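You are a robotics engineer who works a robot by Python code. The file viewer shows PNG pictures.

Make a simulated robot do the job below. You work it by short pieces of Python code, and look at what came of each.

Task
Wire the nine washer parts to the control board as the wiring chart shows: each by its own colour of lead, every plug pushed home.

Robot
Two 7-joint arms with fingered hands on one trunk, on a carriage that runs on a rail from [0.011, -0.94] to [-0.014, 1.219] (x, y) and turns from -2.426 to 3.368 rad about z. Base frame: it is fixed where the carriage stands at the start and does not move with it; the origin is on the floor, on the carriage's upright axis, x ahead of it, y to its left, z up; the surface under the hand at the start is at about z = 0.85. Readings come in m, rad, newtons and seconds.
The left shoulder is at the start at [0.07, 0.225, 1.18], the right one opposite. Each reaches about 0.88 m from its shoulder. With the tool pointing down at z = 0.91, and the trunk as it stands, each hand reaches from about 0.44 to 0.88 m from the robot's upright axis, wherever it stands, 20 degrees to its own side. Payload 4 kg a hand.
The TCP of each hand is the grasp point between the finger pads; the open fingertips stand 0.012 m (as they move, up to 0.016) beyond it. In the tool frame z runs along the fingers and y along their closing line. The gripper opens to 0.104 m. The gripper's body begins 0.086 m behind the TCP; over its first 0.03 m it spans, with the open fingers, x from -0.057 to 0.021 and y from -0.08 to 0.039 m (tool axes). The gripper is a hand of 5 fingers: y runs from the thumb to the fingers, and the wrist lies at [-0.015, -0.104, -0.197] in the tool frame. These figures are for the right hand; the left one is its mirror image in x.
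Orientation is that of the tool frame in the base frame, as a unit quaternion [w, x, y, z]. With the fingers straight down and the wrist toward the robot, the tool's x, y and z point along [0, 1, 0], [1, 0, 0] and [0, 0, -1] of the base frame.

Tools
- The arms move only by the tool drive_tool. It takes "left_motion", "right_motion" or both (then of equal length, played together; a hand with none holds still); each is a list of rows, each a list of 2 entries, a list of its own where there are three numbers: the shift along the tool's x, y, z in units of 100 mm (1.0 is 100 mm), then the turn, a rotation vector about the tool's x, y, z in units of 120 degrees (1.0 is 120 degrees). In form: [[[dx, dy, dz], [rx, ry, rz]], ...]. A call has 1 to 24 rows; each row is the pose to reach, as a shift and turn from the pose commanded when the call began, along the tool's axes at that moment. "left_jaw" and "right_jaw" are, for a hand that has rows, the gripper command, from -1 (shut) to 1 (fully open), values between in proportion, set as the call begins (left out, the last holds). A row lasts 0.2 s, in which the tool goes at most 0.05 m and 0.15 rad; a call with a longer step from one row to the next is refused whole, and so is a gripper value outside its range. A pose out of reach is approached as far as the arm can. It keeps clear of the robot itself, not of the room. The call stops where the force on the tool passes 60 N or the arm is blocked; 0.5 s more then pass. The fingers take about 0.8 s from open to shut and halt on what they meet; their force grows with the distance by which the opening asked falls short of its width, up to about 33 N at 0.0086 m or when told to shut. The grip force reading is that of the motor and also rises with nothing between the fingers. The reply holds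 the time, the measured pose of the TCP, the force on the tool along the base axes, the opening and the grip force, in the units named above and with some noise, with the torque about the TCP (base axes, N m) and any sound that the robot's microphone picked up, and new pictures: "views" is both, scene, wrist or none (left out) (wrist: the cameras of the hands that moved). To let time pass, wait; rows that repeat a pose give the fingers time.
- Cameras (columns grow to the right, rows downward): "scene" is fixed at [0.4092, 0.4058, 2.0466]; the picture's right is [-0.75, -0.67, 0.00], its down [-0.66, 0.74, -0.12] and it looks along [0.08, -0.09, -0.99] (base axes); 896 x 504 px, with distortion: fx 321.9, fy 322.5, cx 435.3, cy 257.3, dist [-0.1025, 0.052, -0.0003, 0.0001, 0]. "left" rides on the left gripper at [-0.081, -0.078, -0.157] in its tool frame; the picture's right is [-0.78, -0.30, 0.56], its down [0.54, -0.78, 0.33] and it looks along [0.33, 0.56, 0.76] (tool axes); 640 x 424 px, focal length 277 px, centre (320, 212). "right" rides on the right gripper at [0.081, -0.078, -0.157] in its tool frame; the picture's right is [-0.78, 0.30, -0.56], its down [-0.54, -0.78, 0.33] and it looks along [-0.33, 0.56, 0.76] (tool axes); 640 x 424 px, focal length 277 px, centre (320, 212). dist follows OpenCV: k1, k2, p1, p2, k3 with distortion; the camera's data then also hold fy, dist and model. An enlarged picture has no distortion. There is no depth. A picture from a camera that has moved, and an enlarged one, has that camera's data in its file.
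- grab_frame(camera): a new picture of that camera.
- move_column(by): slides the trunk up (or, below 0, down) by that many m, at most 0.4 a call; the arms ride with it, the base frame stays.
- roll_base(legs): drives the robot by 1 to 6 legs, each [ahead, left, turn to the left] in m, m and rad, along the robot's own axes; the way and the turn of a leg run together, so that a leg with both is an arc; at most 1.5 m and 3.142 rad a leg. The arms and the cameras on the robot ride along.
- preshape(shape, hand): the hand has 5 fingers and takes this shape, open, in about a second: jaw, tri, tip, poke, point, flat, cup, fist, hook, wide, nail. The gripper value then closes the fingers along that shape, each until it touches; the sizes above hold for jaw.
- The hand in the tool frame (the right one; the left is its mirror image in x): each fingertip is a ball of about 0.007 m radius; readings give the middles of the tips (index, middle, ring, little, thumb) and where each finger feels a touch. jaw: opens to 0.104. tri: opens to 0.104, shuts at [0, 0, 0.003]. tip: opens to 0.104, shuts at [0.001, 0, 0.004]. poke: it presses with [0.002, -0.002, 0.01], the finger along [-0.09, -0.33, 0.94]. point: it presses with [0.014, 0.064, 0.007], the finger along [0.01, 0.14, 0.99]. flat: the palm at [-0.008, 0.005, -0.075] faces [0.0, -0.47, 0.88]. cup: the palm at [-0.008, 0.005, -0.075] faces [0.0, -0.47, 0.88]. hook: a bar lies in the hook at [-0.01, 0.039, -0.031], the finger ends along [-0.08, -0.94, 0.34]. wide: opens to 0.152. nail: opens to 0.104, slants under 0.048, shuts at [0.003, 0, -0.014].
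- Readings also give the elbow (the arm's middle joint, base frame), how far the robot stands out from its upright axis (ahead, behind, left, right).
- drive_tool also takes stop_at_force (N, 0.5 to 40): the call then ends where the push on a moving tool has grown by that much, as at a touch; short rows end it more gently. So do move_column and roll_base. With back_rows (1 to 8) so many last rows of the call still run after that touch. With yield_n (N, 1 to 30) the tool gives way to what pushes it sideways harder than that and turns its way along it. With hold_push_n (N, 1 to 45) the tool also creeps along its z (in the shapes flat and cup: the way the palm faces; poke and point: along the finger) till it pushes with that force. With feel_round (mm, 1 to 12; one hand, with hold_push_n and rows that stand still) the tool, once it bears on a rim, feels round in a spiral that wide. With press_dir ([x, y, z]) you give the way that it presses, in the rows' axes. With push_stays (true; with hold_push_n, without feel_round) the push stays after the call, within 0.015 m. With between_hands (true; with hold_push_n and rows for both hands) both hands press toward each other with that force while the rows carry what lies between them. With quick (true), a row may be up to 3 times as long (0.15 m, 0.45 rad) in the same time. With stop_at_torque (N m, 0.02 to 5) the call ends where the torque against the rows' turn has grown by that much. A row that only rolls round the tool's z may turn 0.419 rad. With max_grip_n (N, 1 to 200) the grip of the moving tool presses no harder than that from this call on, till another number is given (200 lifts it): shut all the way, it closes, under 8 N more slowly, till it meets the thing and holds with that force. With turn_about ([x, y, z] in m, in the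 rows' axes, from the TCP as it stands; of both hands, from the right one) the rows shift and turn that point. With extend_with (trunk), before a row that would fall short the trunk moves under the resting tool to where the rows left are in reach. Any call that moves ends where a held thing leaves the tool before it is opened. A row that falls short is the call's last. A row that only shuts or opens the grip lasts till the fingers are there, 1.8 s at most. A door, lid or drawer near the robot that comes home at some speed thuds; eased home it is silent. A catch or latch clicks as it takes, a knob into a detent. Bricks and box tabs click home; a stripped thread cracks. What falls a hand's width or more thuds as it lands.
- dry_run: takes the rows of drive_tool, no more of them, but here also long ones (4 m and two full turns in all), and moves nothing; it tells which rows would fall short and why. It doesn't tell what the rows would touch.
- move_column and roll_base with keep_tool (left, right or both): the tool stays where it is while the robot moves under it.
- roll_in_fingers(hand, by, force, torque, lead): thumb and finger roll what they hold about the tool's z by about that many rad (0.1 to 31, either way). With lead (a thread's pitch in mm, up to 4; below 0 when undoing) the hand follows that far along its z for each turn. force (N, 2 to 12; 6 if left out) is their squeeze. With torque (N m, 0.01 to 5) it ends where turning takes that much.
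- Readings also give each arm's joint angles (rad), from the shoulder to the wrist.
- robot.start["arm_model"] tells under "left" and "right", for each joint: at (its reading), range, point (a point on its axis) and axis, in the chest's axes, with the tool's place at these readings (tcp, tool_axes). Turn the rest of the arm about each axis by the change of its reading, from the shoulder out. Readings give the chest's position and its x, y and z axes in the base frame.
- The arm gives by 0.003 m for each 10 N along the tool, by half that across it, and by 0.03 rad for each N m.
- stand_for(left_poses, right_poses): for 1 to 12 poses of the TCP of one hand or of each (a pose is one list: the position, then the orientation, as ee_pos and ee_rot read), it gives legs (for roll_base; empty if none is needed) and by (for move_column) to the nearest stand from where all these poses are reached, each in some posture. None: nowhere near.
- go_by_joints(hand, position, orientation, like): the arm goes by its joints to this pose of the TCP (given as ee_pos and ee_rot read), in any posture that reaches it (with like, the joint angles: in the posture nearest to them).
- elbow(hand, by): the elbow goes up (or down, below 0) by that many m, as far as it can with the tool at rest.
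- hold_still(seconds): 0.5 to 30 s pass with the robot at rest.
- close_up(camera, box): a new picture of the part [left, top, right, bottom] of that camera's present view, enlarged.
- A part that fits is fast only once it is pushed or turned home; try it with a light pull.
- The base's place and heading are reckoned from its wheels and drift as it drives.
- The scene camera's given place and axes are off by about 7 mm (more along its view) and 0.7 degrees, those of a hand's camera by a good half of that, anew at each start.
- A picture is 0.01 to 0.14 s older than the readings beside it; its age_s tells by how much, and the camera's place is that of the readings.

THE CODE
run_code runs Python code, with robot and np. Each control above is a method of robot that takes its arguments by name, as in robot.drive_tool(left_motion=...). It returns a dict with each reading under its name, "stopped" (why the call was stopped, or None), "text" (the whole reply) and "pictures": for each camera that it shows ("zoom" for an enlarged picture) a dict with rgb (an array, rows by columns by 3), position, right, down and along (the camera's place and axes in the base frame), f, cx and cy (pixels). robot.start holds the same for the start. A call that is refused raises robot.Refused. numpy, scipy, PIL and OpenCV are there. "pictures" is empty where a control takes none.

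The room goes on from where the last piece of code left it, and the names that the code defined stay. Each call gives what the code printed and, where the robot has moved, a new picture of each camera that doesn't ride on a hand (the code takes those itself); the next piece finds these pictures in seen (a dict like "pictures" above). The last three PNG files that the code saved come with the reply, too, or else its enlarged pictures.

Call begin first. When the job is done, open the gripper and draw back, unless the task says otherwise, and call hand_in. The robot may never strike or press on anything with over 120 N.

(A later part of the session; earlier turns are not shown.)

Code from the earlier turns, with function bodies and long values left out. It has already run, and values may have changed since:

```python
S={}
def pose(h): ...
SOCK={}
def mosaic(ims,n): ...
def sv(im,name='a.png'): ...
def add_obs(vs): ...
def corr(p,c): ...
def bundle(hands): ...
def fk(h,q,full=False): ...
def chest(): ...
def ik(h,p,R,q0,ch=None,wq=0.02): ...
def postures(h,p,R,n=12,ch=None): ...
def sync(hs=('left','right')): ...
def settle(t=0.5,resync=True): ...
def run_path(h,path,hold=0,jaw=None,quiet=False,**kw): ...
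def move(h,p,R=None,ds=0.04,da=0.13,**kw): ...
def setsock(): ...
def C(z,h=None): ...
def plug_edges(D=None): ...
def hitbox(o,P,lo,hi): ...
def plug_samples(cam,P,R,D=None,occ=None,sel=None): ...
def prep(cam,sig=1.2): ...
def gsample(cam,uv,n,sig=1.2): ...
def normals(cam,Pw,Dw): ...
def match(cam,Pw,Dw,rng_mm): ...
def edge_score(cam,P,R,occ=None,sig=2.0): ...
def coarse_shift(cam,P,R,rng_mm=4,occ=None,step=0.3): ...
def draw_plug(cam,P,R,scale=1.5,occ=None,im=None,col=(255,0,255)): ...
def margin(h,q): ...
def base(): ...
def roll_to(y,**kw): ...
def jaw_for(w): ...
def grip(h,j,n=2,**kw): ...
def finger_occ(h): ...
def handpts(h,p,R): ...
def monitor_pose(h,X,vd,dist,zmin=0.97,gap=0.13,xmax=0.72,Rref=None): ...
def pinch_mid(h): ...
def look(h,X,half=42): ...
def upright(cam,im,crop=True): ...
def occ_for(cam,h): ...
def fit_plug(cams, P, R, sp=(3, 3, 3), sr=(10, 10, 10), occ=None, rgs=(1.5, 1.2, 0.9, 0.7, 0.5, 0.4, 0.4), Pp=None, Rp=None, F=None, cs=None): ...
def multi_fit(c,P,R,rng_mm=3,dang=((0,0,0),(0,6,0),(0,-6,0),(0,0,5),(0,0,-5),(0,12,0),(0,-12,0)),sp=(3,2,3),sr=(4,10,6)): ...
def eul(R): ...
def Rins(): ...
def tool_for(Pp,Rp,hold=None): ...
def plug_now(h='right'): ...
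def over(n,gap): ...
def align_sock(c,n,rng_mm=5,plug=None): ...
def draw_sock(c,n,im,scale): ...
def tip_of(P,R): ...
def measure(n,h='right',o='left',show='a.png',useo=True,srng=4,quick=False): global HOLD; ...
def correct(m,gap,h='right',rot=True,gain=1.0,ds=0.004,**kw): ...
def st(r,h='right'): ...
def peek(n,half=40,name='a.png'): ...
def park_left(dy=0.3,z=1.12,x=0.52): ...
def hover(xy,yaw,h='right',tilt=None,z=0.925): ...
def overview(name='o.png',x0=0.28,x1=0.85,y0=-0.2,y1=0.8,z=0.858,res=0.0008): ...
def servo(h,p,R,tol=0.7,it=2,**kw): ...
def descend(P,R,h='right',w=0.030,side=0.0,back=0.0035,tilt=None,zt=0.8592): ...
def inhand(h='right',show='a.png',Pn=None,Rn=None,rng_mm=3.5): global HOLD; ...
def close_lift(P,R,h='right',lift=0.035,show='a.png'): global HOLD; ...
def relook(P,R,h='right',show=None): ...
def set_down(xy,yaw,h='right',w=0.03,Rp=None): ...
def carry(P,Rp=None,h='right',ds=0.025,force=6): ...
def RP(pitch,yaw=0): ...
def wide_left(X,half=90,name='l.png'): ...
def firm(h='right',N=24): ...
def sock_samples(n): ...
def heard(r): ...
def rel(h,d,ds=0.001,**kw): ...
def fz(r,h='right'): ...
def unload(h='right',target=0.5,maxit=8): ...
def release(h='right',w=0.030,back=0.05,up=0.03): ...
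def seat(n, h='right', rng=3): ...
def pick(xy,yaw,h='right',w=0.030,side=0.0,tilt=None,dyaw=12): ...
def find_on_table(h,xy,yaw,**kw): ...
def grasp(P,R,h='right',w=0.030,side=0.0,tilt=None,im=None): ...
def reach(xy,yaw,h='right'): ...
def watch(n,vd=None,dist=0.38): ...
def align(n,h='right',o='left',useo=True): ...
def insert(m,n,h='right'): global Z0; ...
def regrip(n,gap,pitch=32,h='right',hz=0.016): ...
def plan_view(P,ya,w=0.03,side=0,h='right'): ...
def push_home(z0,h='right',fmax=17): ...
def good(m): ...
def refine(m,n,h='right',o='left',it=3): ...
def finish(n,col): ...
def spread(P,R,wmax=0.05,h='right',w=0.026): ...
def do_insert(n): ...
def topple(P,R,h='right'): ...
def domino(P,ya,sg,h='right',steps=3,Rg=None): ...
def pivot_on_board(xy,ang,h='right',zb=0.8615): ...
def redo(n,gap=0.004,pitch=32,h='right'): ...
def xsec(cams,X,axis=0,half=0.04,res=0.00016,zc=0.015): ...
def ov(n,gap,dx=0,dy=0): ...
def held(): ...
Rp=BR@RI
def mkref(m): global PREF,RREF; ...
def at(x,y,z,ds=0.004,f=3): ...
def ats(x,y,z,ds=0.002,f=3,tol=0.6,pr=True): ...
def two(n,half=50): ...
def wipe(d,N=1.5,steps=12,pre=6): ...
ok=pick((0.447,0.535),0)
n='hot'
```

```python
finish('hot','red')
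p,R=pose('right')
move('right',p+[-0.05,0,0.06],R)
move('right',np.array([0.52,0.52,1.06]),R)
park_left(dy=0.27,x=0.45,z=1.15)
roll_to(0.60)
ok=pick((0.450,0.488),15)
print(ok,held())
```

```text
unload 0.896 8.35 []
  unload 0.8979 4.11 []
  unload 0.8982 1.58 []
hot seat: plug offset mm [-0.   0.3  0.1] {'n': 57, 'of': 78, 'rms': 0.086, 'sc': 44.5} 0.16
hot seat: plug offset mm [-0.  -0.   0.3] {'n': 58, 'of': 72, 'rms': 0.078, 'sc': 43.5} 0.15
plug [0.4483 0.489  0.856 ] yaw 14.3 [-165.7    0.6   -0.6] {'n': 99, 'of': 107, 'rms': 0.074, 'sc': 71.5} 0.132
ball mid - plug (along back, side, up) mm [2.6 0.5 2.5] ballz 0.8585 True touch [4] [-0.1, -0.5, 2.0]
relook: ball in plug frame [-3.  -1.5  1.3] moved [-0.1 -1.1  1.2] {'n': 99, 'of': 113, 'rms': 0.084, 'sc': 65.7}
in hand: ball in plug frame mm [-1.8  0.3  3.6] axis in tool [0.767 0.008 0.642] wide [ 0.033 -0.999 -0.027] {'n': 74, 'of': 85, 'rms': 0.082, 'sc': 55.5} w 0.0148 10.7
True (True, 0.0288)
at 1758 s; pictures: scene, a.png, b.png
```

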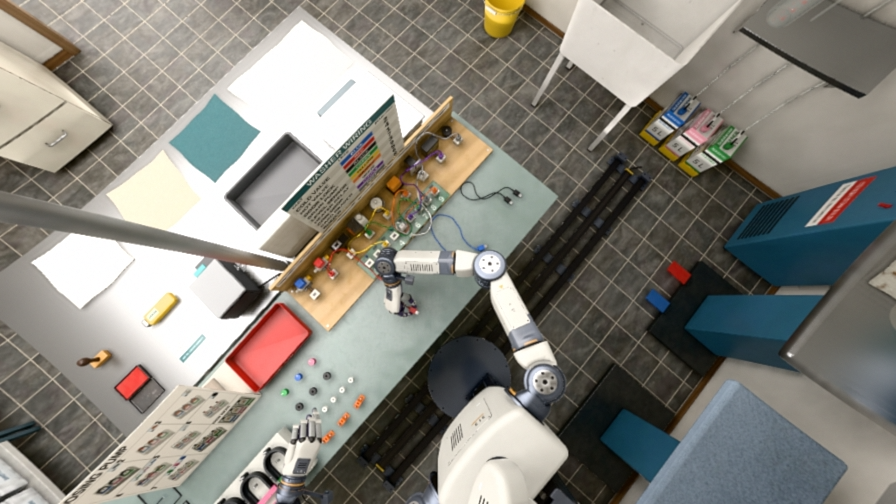

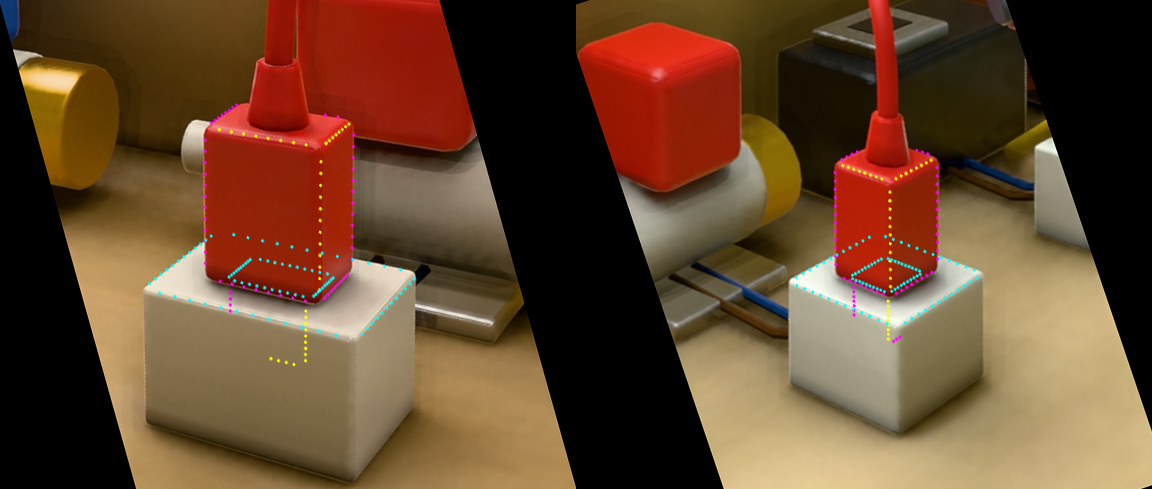

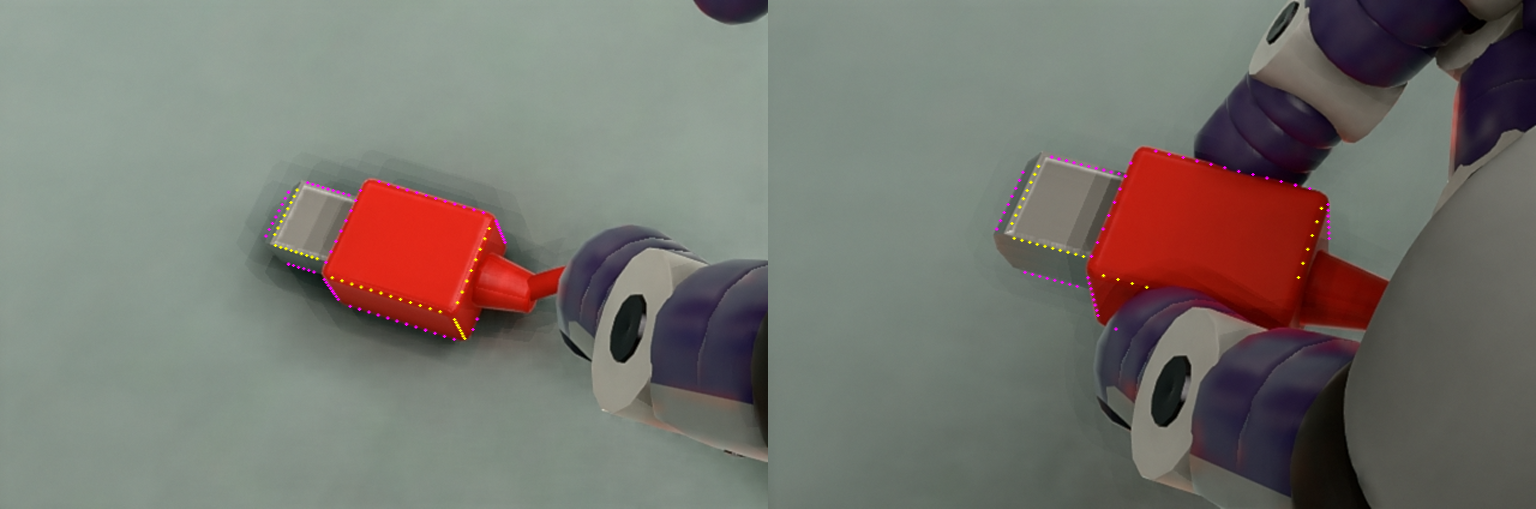

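```python
n='p4'
carry(np.array([0.48,0.48,0.98]),RP(25))
carry(np.array([0.60,0.44,1.10]),RP(90))
roll_to(0.455,keep_tool='right'); settle()
carry(np.array([0.70,0.41,1.13]),Rp,force=None)
carry(np.array([0.75,0.37,1.09]),Rp,force=None)
carry(np.array([0.75,0.345,1.02]),Rp,force=None)
carry(ov(n,0.065,0,0),Rp,force=None)
overview(y0=0.1,y1=0.9)
watch(n)
wide_left(SOCK[n]+[0.02,0.03,0.04],130)
peek(n,half=70)
```

```text
monitor (0, -30, 40) [0.713  0.5521 1.0316] [ 1.27  0.71 -1.33  1.34 -0.73  0.47  1.4 ]
at 1785 s; pictures: scene, o.png, l.png, a.png
```

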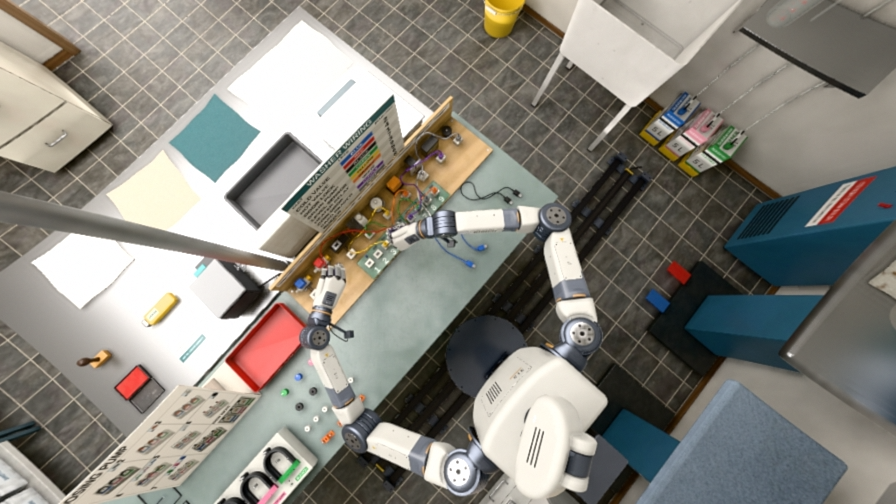

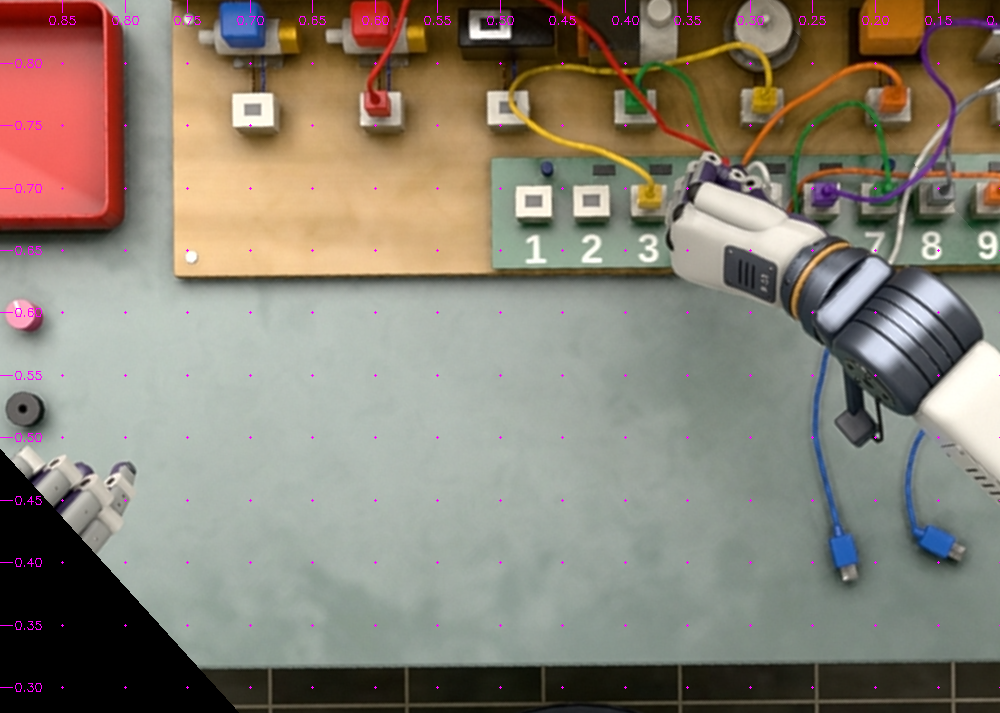

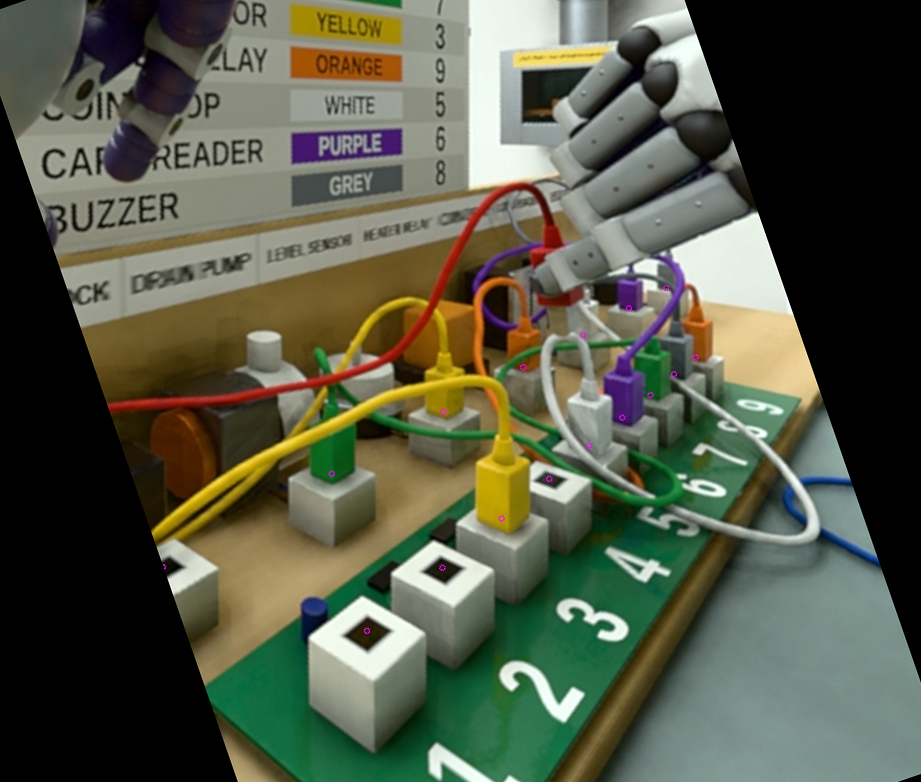

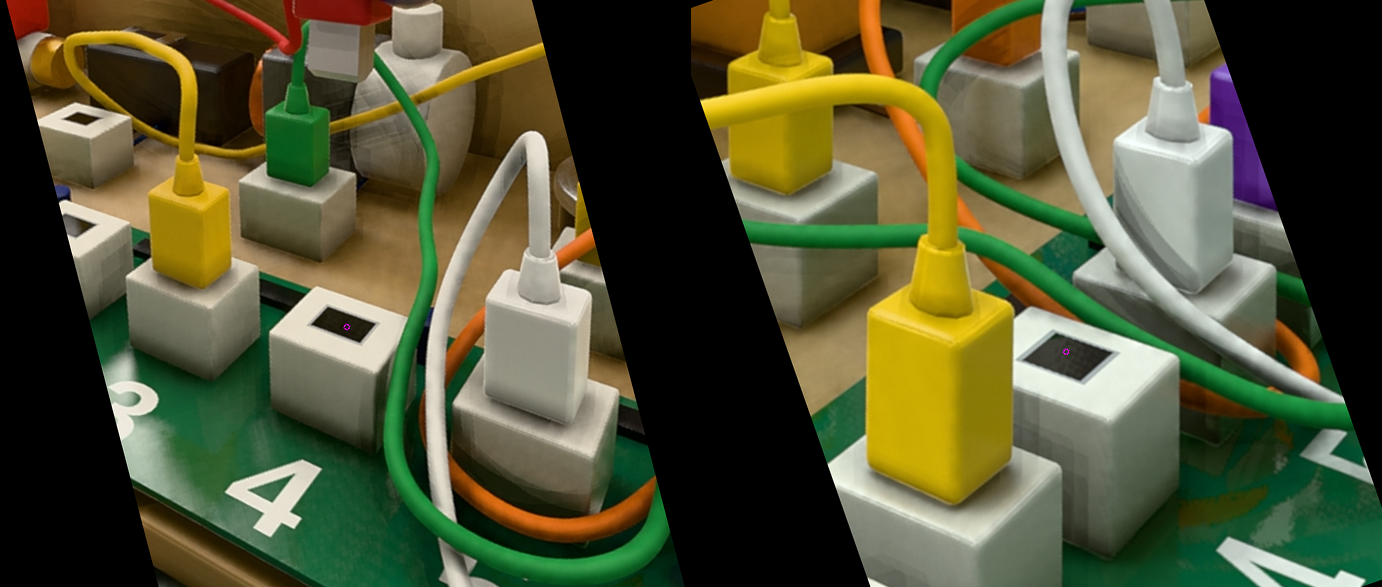

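```python
carry(ov(n,0.03,0,0),Rp,force=None)
m=do_insert('p4')
```

```text
in hand: ball in plug frame mm [-2.4  1.2  3.5] axis in tool [0.834 0.009 0.552] wide [ 0.038 -0.998 -0.04 ] {'n': 67, 'of': 87, 'rms': 0.101, 'sc': 49.8} w 0.0147 11.3
p4 tip off mm [-2.11  1.01 12.63] ang [-0.2  1.   2.3] {'n': 127, 'of': 144, 'rms': 0.092, 'sc': 94.3, 't': np.float64(-0.5)} sock [([0.5, -0.7, -0.2], 0.22), ([-0.2, -0.2, -0.8], 0.2)]
p4 tip off mm [ 1.01 -0.89  4.67] ang [-0.  -0.6 -0.6] {'n': 126, 'of': 144, 'rms': 0.082, 'sc': 92.1, 't': np.float64(-2.0)} sock [([-0.4, 0.6, -0.1], 0.19), ([-0.1, -0.1, -0.7], 0.15)]
pos [0.6754, 0.3386, 0.9097] F [0.8, 0.2, 1.5] None M [0.0, 0.0, -0.01] w 0.013 24.0 []
entered 8.8
  push depth 11.0 F [-1.04 -0.31  8.69] thumb dx -0.3 [] 
  push depth 11.1 F [-1.19 -0.36 10.33] thumb dx -0.3 [] 
  push depth 14.4 F [ 0.26 -0.76 10.75] thumb dx 1.0 ['heard: snap'] 
  push depth 15.0 F [-0.37 -3.06 15.99] thumb dx 0.3 [] 
(True, np.float64(15.000000000000124))
at 1801 s; pictures: scene, b.png, a.png, c.png
```

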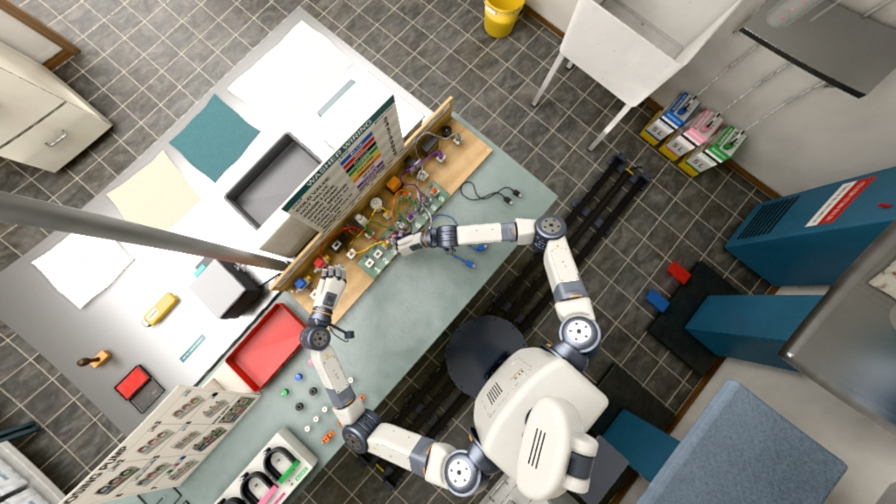

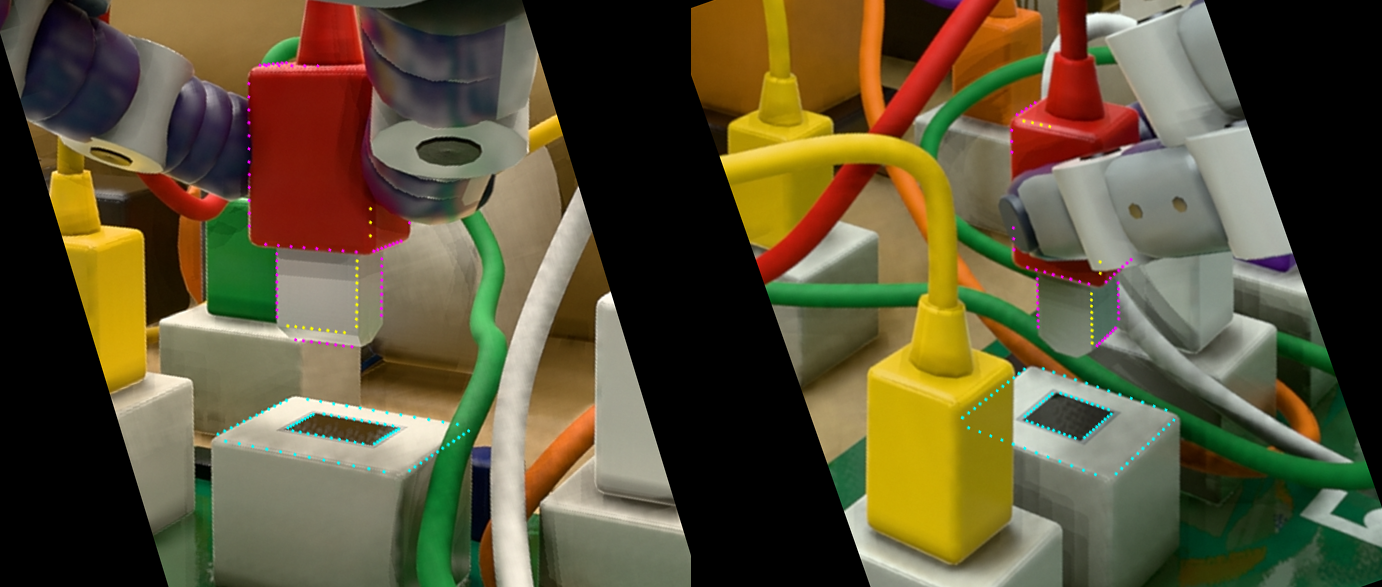

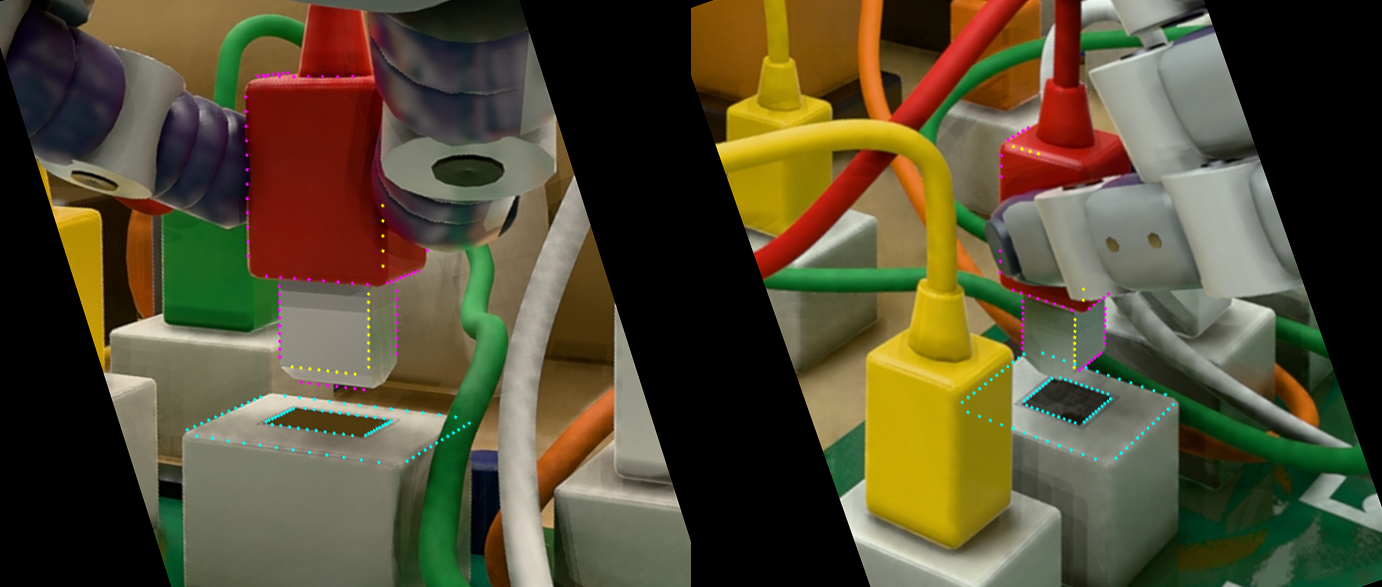

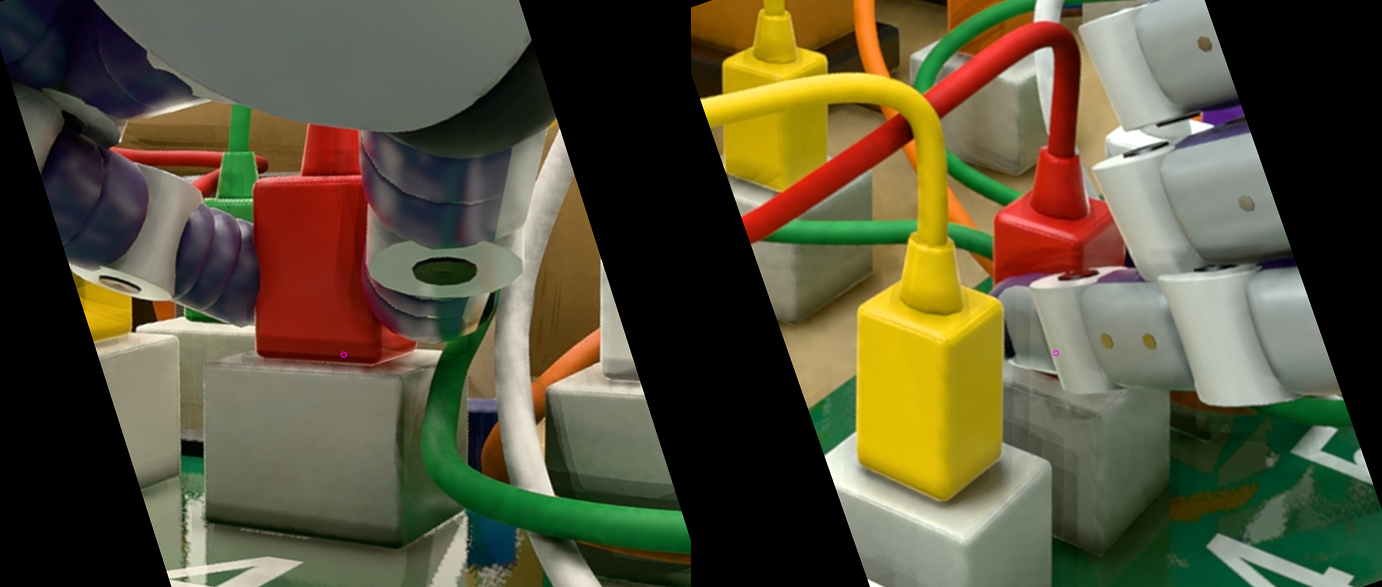

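```python
finish('p4','red')
p,R=pose('right')
move('right',p+[-0.04,0,0.06],R)
move('right',np.array([0.52,0.30,1.06]),R)
park_left(dy=0.27,x=0.45,z=1.15)
roll_to(0.38)
ok=pick((0.409,0.225),10)
print(ok,held())
```

```text
unload 0.9054 10.01 []
  unload 0.9059 5.59 []
  unload 0.9059 1.79 []
p4 seat: plug offset mm [ 0.2 -0.5  0.5] {'n': 59, 'of': 77, 'rms': 0.096, 'sc': 45.0} 0.13
p4 seat: plug offset mm [0.4 0.2 0.4] {'n': 52, 'of': 66, 'rms': 0.088, 'sc': 39.3} 0.09
plug [0.4064 0.2249 0.8562] yaw 13.9 [-166.1    0.6   -0. ] {'n': 105, 'of': 108, 'rms': 0.059, 'sc': 74.7} 0.112
ball mid - plug (along back, side, up) mm [0.1 0.2 4.8] ballz 0.861 True touch [4] [0.4, -0.3, 0.7]
relook: ball in plug frame [-0.5 -1.6  4.6] moved [-0.  -1.4  0.3] {'n': 90, 'of': 103, 'rms': 0.065, 'sc': 62.3}
relook: ball in plug frame [-2.7  1.3  2. ] moved [-0.1  1.   0.8] {'n': 105, 'of': 117, 'rms': 0.073, 'sc': 73.9}
in hand: ball in plug frame mm [-2.1  0.5  4.7] axis in tool [0.773 0.003 0.634] wide [ 0.01  -1.    -0.008] {'n': 77, 'of': 86, 'rms': 0.091, 'sc': 54.7} w 0.0155 10.7
True (True, 0.0283)
at 1840 s; pictures: scene, a.png, b.png
```

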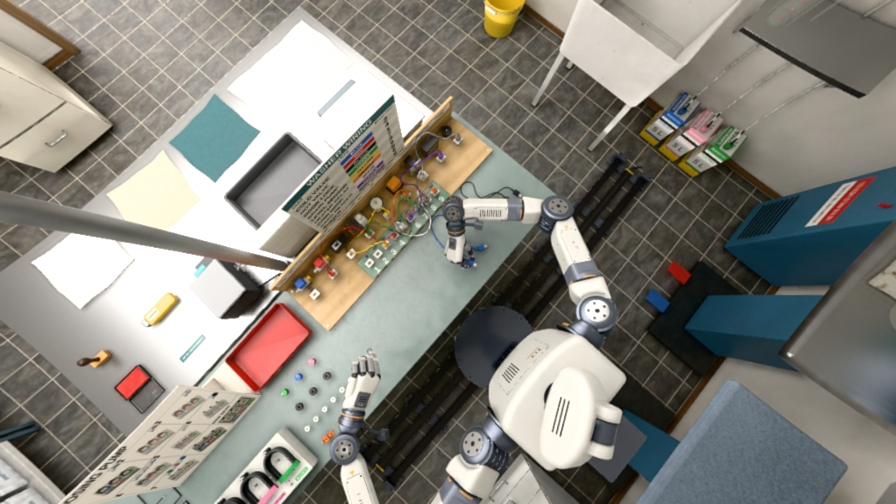

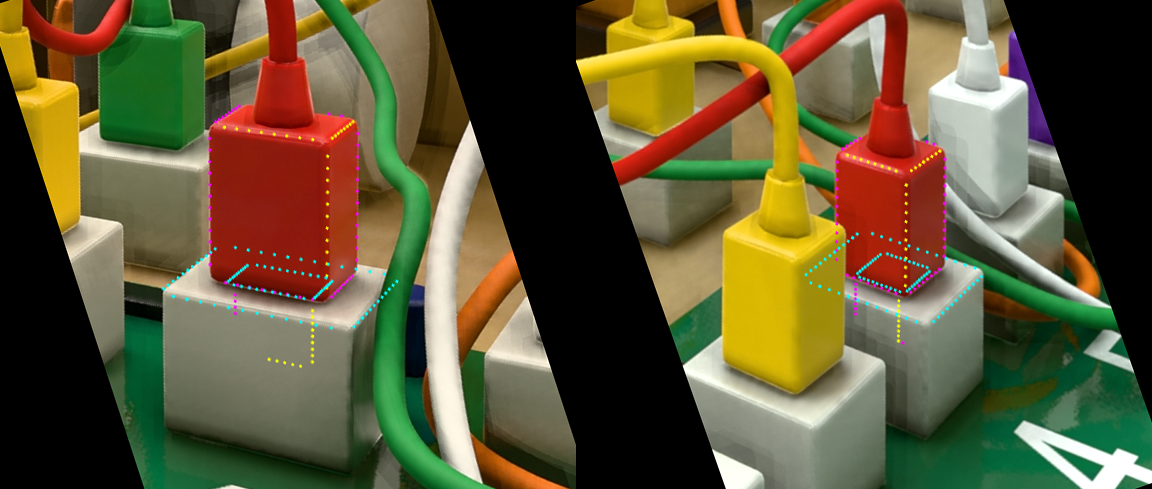

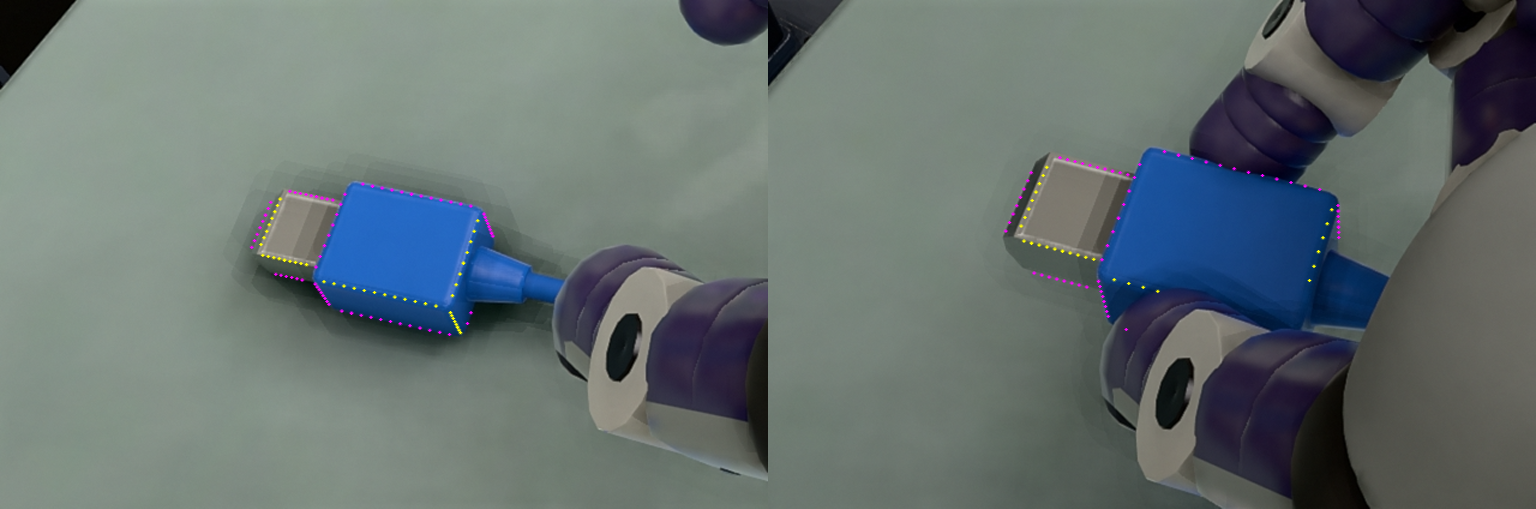

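```python
carry(np.array([0.39,0.26,0.885]),RP(0,0))
carry(np.array([0.41,0.40,0.885]),RP(0,-20))
roll_to(0.58,keep_tool='right'); settle()
carry(np.array([0.43,0.57,0.88]),RP(0,-30))
set_down((0.43,0.57),-30)
p,R=pose('right')
move('right',p+[0.0,0.0,0.10],R)
overview(y0=0.0,y1=0.8)
```

```text
at 1871 s; pictures: scene, o.png
```

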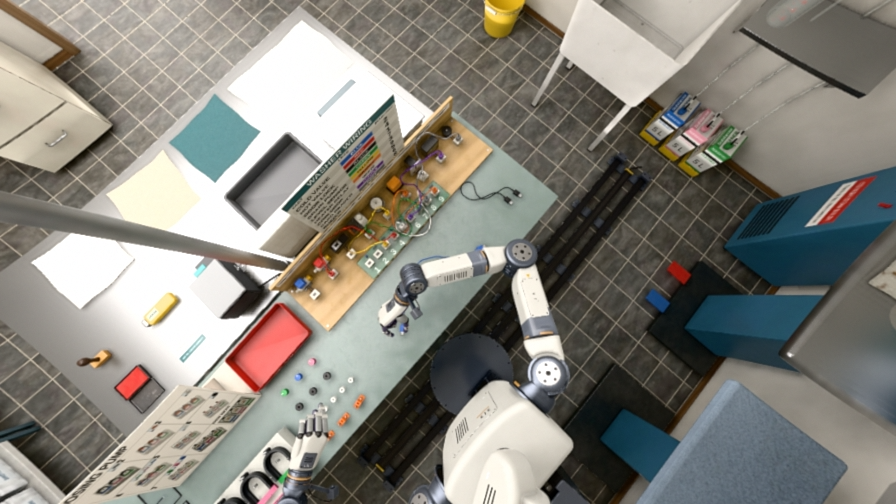

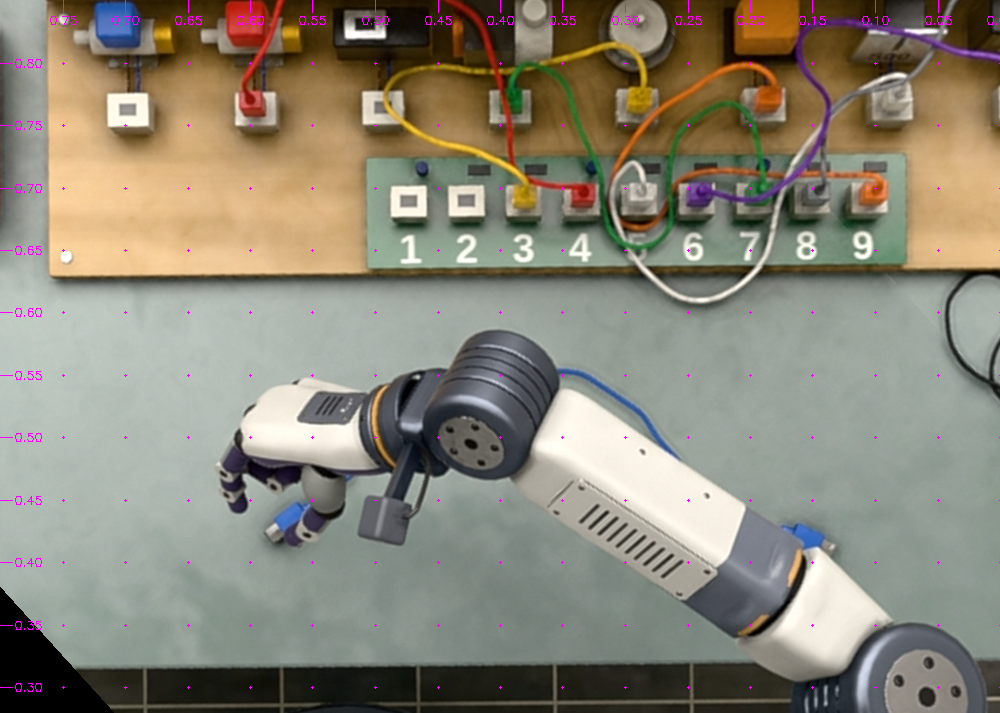

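```python
roll_to(0.33)
print(reach((0.42,0.155),67))
ok=pick((0.420,0.155),67)
print(ok,held())
```

```text
every row is in reach
True
plug [0.4177 0.1537 0.856 ] yaw 64.8 [-115.2    0.3    0.4] {'n': 101, 'of': 108, 'rms': 0.056, 'sc': 71.1} 0.133
ball mid - plug (along back, side, up) mm [2.1 1.4 4.2] ballz 0.8602 True touch [] [0.6, 0.2, 0.2]
relook: ball in plug frame [-3.2 -0.3  3.2] moved [-1.4 -0.5  1. ] {'n': 97, 'of': 112, 'rms': 0.072, 'sc': 68.1}
in hand: ball in plug frame mm [-2.2  0.7  4.4] axis in tool [0.781 0.015 0.624] wide [ 0.028 -1.    -0.011] {'n': 72, 'of': 86, 'rms': 0.064, 'sc': 51.6} w 0.0134 10.9
True (True, 0.0272)
at 1890 s; pictures: scene, b.png
```

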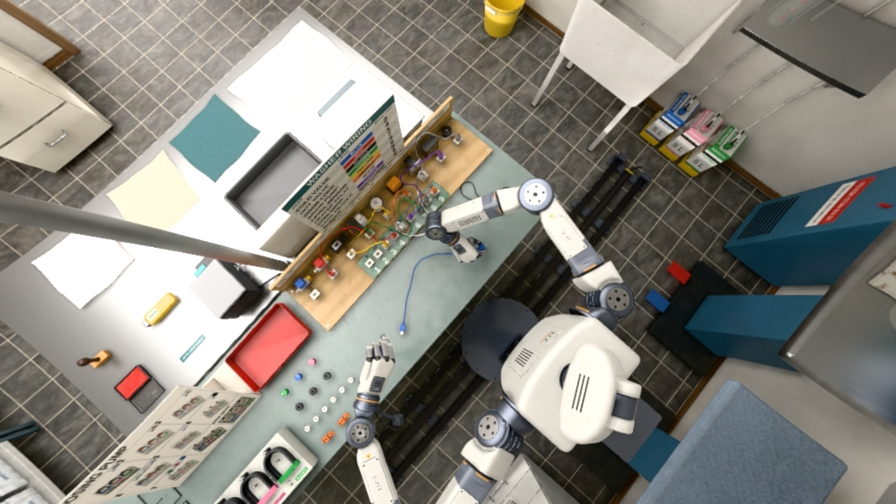

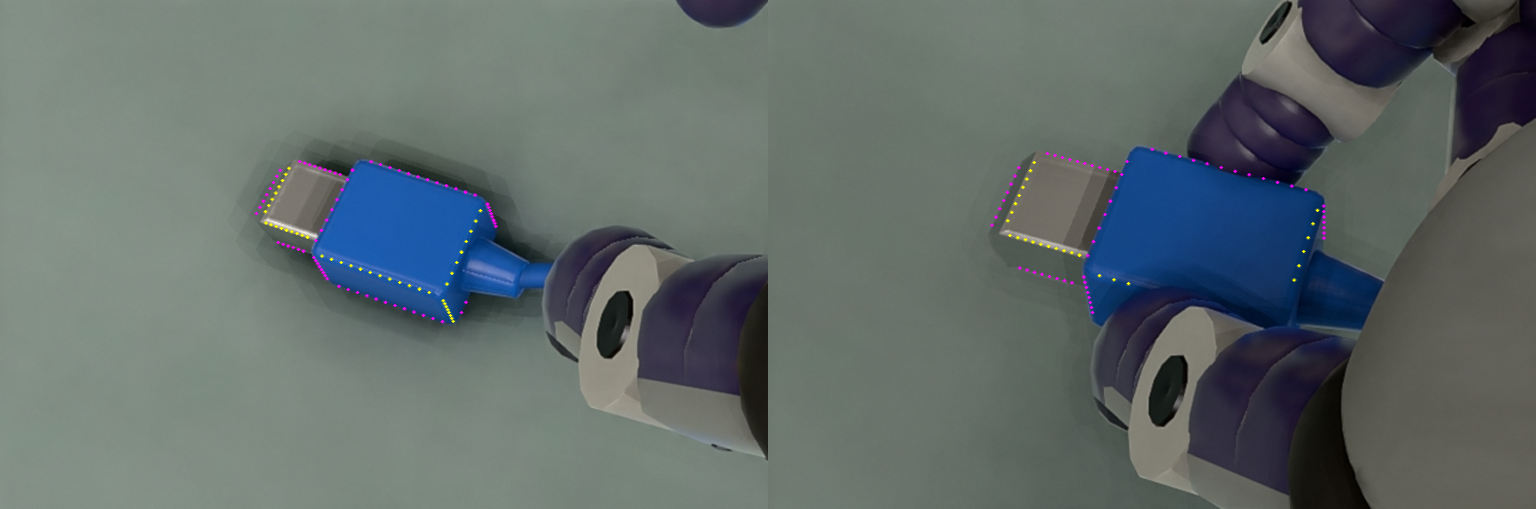

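```python
carry(np.array([0.42,0.20,0.93]),RP(0,40))
carry(np.array([0.44,0.33,0.96]),RP(0,20))
roll_to(0.56,keep_tool='right'); settle()
carry(np.array([0.46,0.45,0.96]),RP(0,5))
carry(np.array([0.455,0.46,0.875]),RP(0,5))
overview(y0=0.0,y1=0.8)
sv(robot.grab_frame(camera='right')['pictures']['right']['rgb'],'r.png')
```

```text
at 1916 s; pictures: scene, o.png, r.png
```

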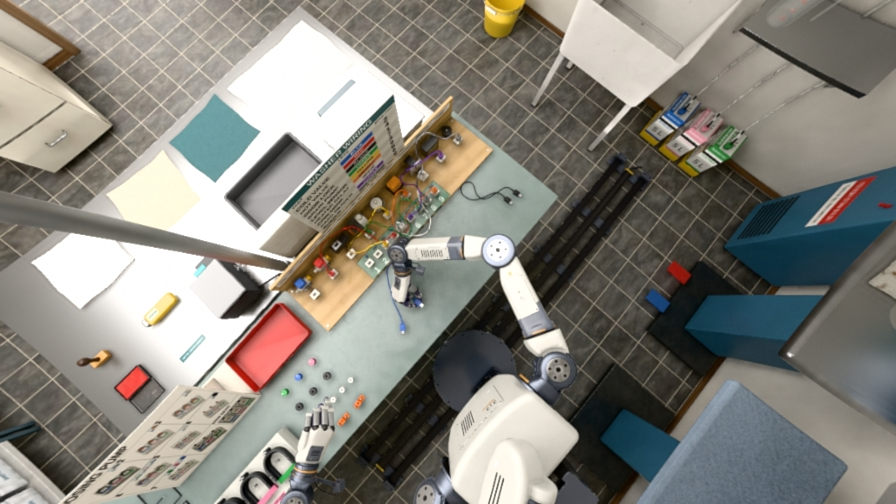

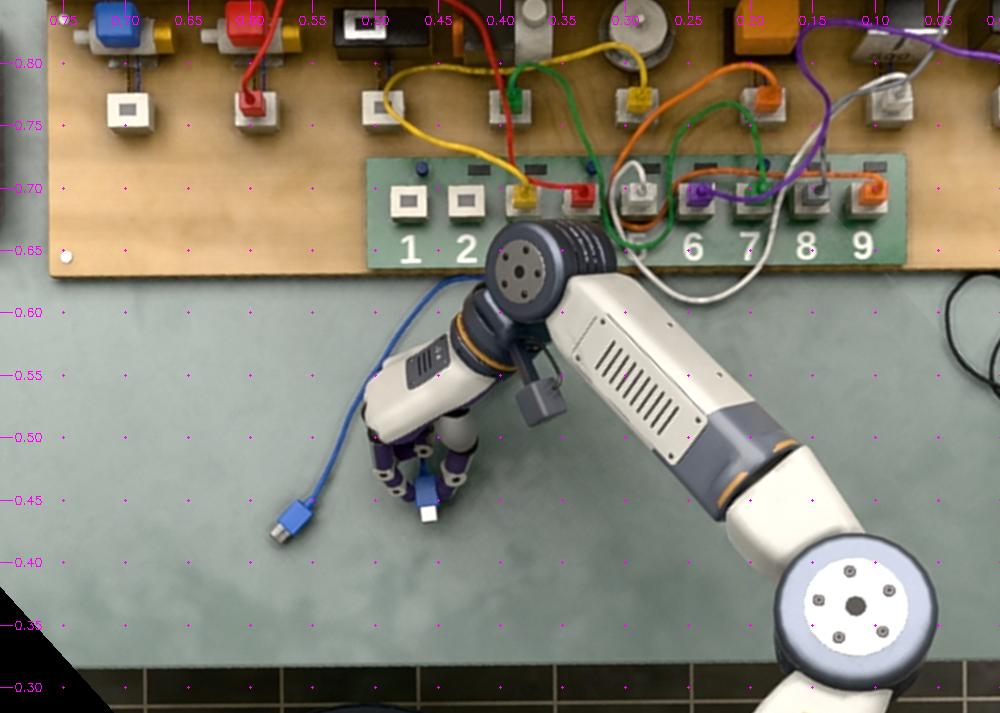

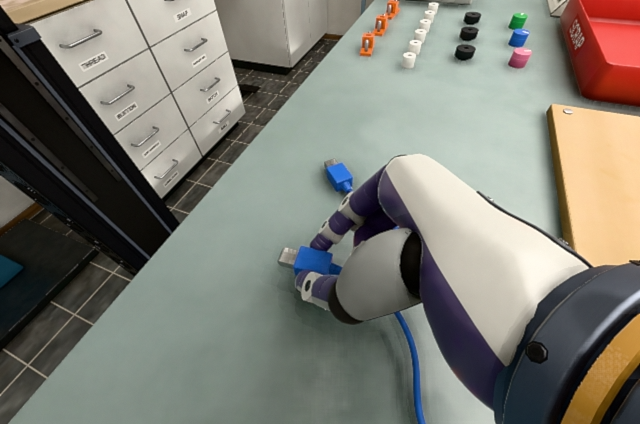

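```python
set_down((0.455,0.475),-10)
p,R=pose('right')
move('right',p+[0.0,0.0,0.08],R)
roll_to(0.64)
print(reach((0.435,0.566),-45))
ok=pick((0.434,0.566),-44)
print(ok,held())
```

```text
every row is in reach
True
plug [0.4319 0.5638 0.8561] yaw -43.3 [136.7   1.6   0.5] {'n': 107, 'of': 109, 'rms': 0.076, 'sc': 73.4} 0.15
ball mid - plug (along back, side, up) mm [ 2.5 -0.3  3.2] ballz 0.8592 True touch [4] [0.9, -0.8, 0.5]
relook: ball in plug frame [-3.5  2.   2.8] moved [0.5 1.8 0.2] {'n': 112, 'of': 115, 'rms': 0.089, 'sc': 73.4}
in hand: ball in plug frame mm [-2.3 -0.3  5.5] axis in tool [ 0.771 -0.112  0.627] wide [-0.076 -0.994 -0.084] {'n': 85, 'of': 88, 'rms': 0.099, 'sc': 57.5} w 0.0125 10.7
True (True, 0.028)
at 1942 s; pictures: scene, b.png
```

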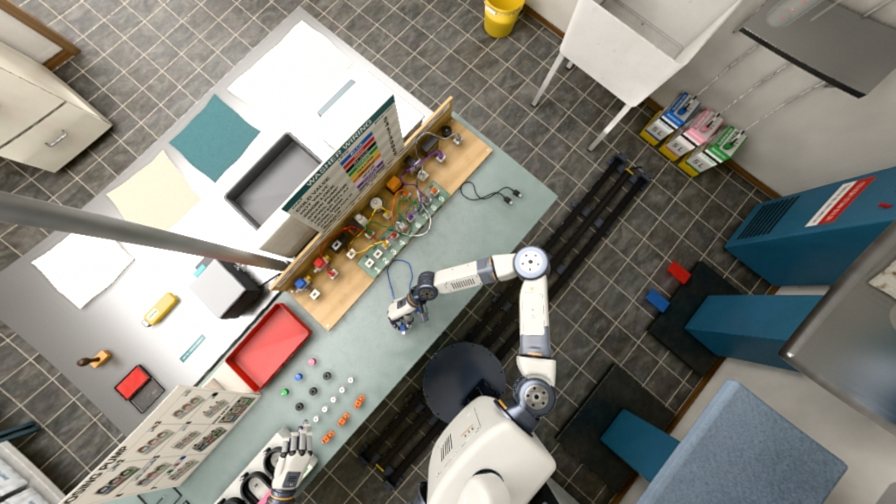

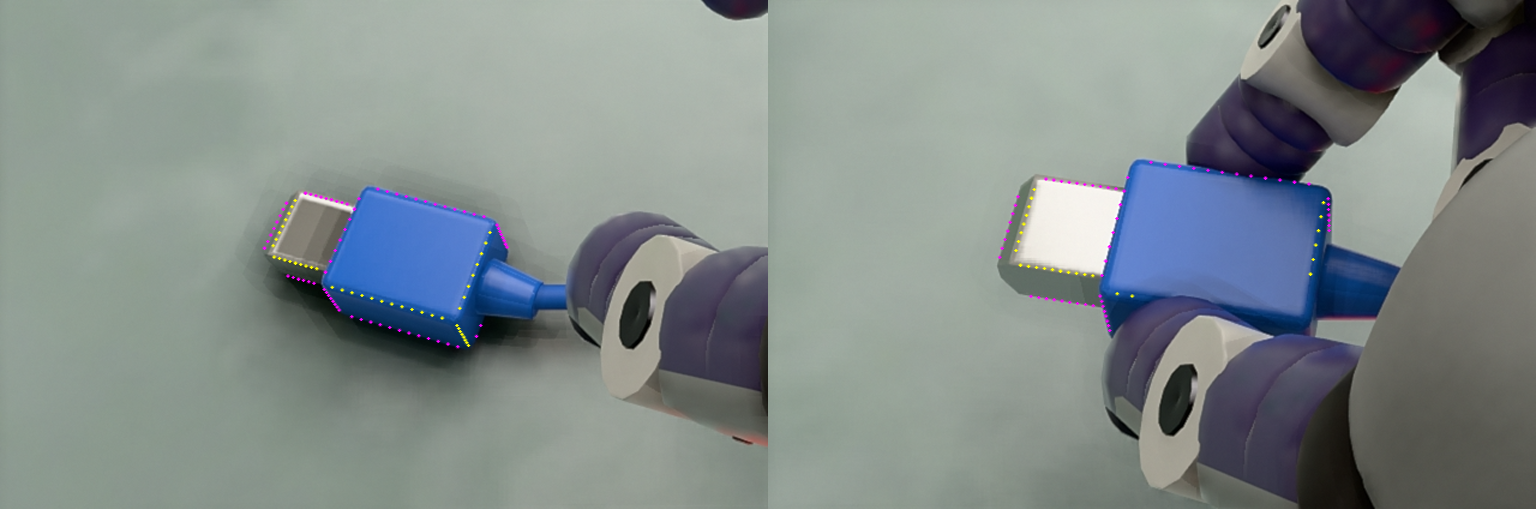

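```python
carry(np.array([0.44,0.61,0.885]),RP(0,-25))
set_down((0.44,0.62),-25)
roll_to(0.72)
ok=pick((0.44,0.62),-30,dyaw=20)
print(ok,held())
```

```text
plug [0.44   0.6197 0.8556] yaw -23.0 [157.    0.7  -0.2] {'n': 103, 'of': 110, 'rms': 0.086, 'sc': 66.6} 0.123
ball mid - plug (along back, side, up) mm [ 0.  -1.3  3.9] ballz 0.8595 True touch [4] [0.3, 0.3, 1.6]
relook: ball in plug frame [0.3 2.2 2.8] moved [0.7 0.7 1.1] {'n': 97, 'of': 108, 'rms': 0.091, 'sc': 63.0}
relook: ball in plug frame [-3.1 -1.1  2.5] moved [-1.3 -0.9 -0.2] {'n': 103, 'of': 106, 'rms': 0.09, 'sc': 62.6}
in hand: ball in plug frame mm [-3.2 -0.7  4.8] axis in tool [ 0.768 -0.009  0.64 ] wide [ 0.001 -1.    -0.015] {'n': 73, 'of': 86, 'rms': 0.081, 'sc': 55.4} w 0.0144 10.6
True (True, 0.027)
at 1974 s; pictures: scene, b.png
```

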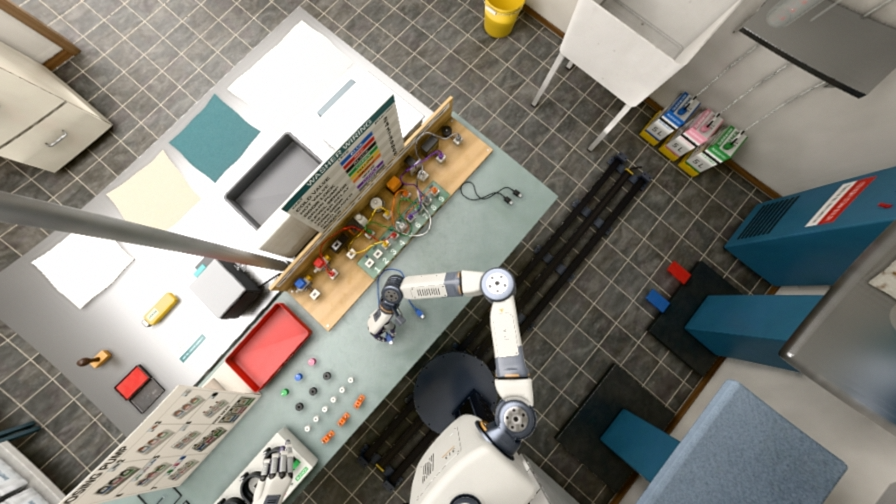

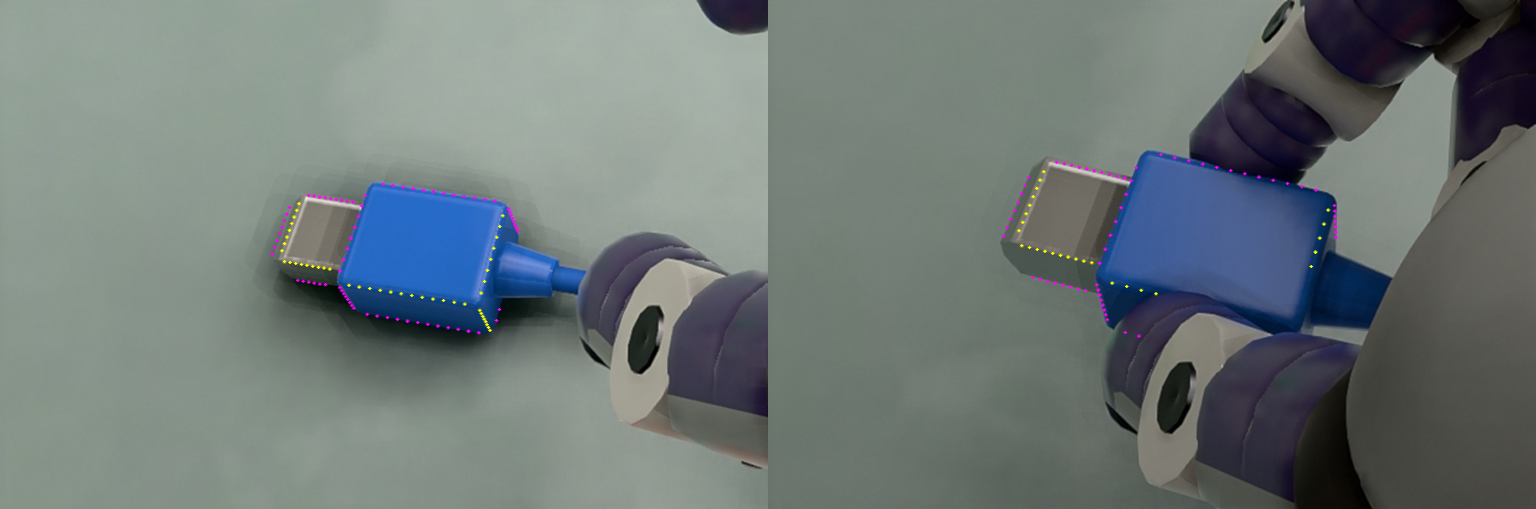

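```python
n='cold'
carry(np.array([0.47,0.63,0.95]),RP(20,-10))
carry(np.array([0.56,0.66,1.0]),RP(90))
roll_to(0.775,keep_tool='right'); settle()
carry(np.array([0.68,0.69,0.955]),Rp,force=None,ds=0.015)
carry(over(n,0.035),Rp,force=None,ds=0.01)
overview(y0=0.1,y1=0.9)
watch(n)
print(S['left_elbow'],S['left_wrist_force'])
wide_left(SOCK[n]+[-0.03,-0.03,0.03],110)
peek(n,half=70)
```

```text
monitor (0, -30, 40) [0.7282 0.8771 1.0256] [ 1.27  0.67 -1.3   1.24 -0.72  0.53  1.37]
[0.3217, 1.1615, 1.0464] [0.0, 0.8, -0.7]
at 1994 s; pictures: scene, o.png, l.png, a.png
```

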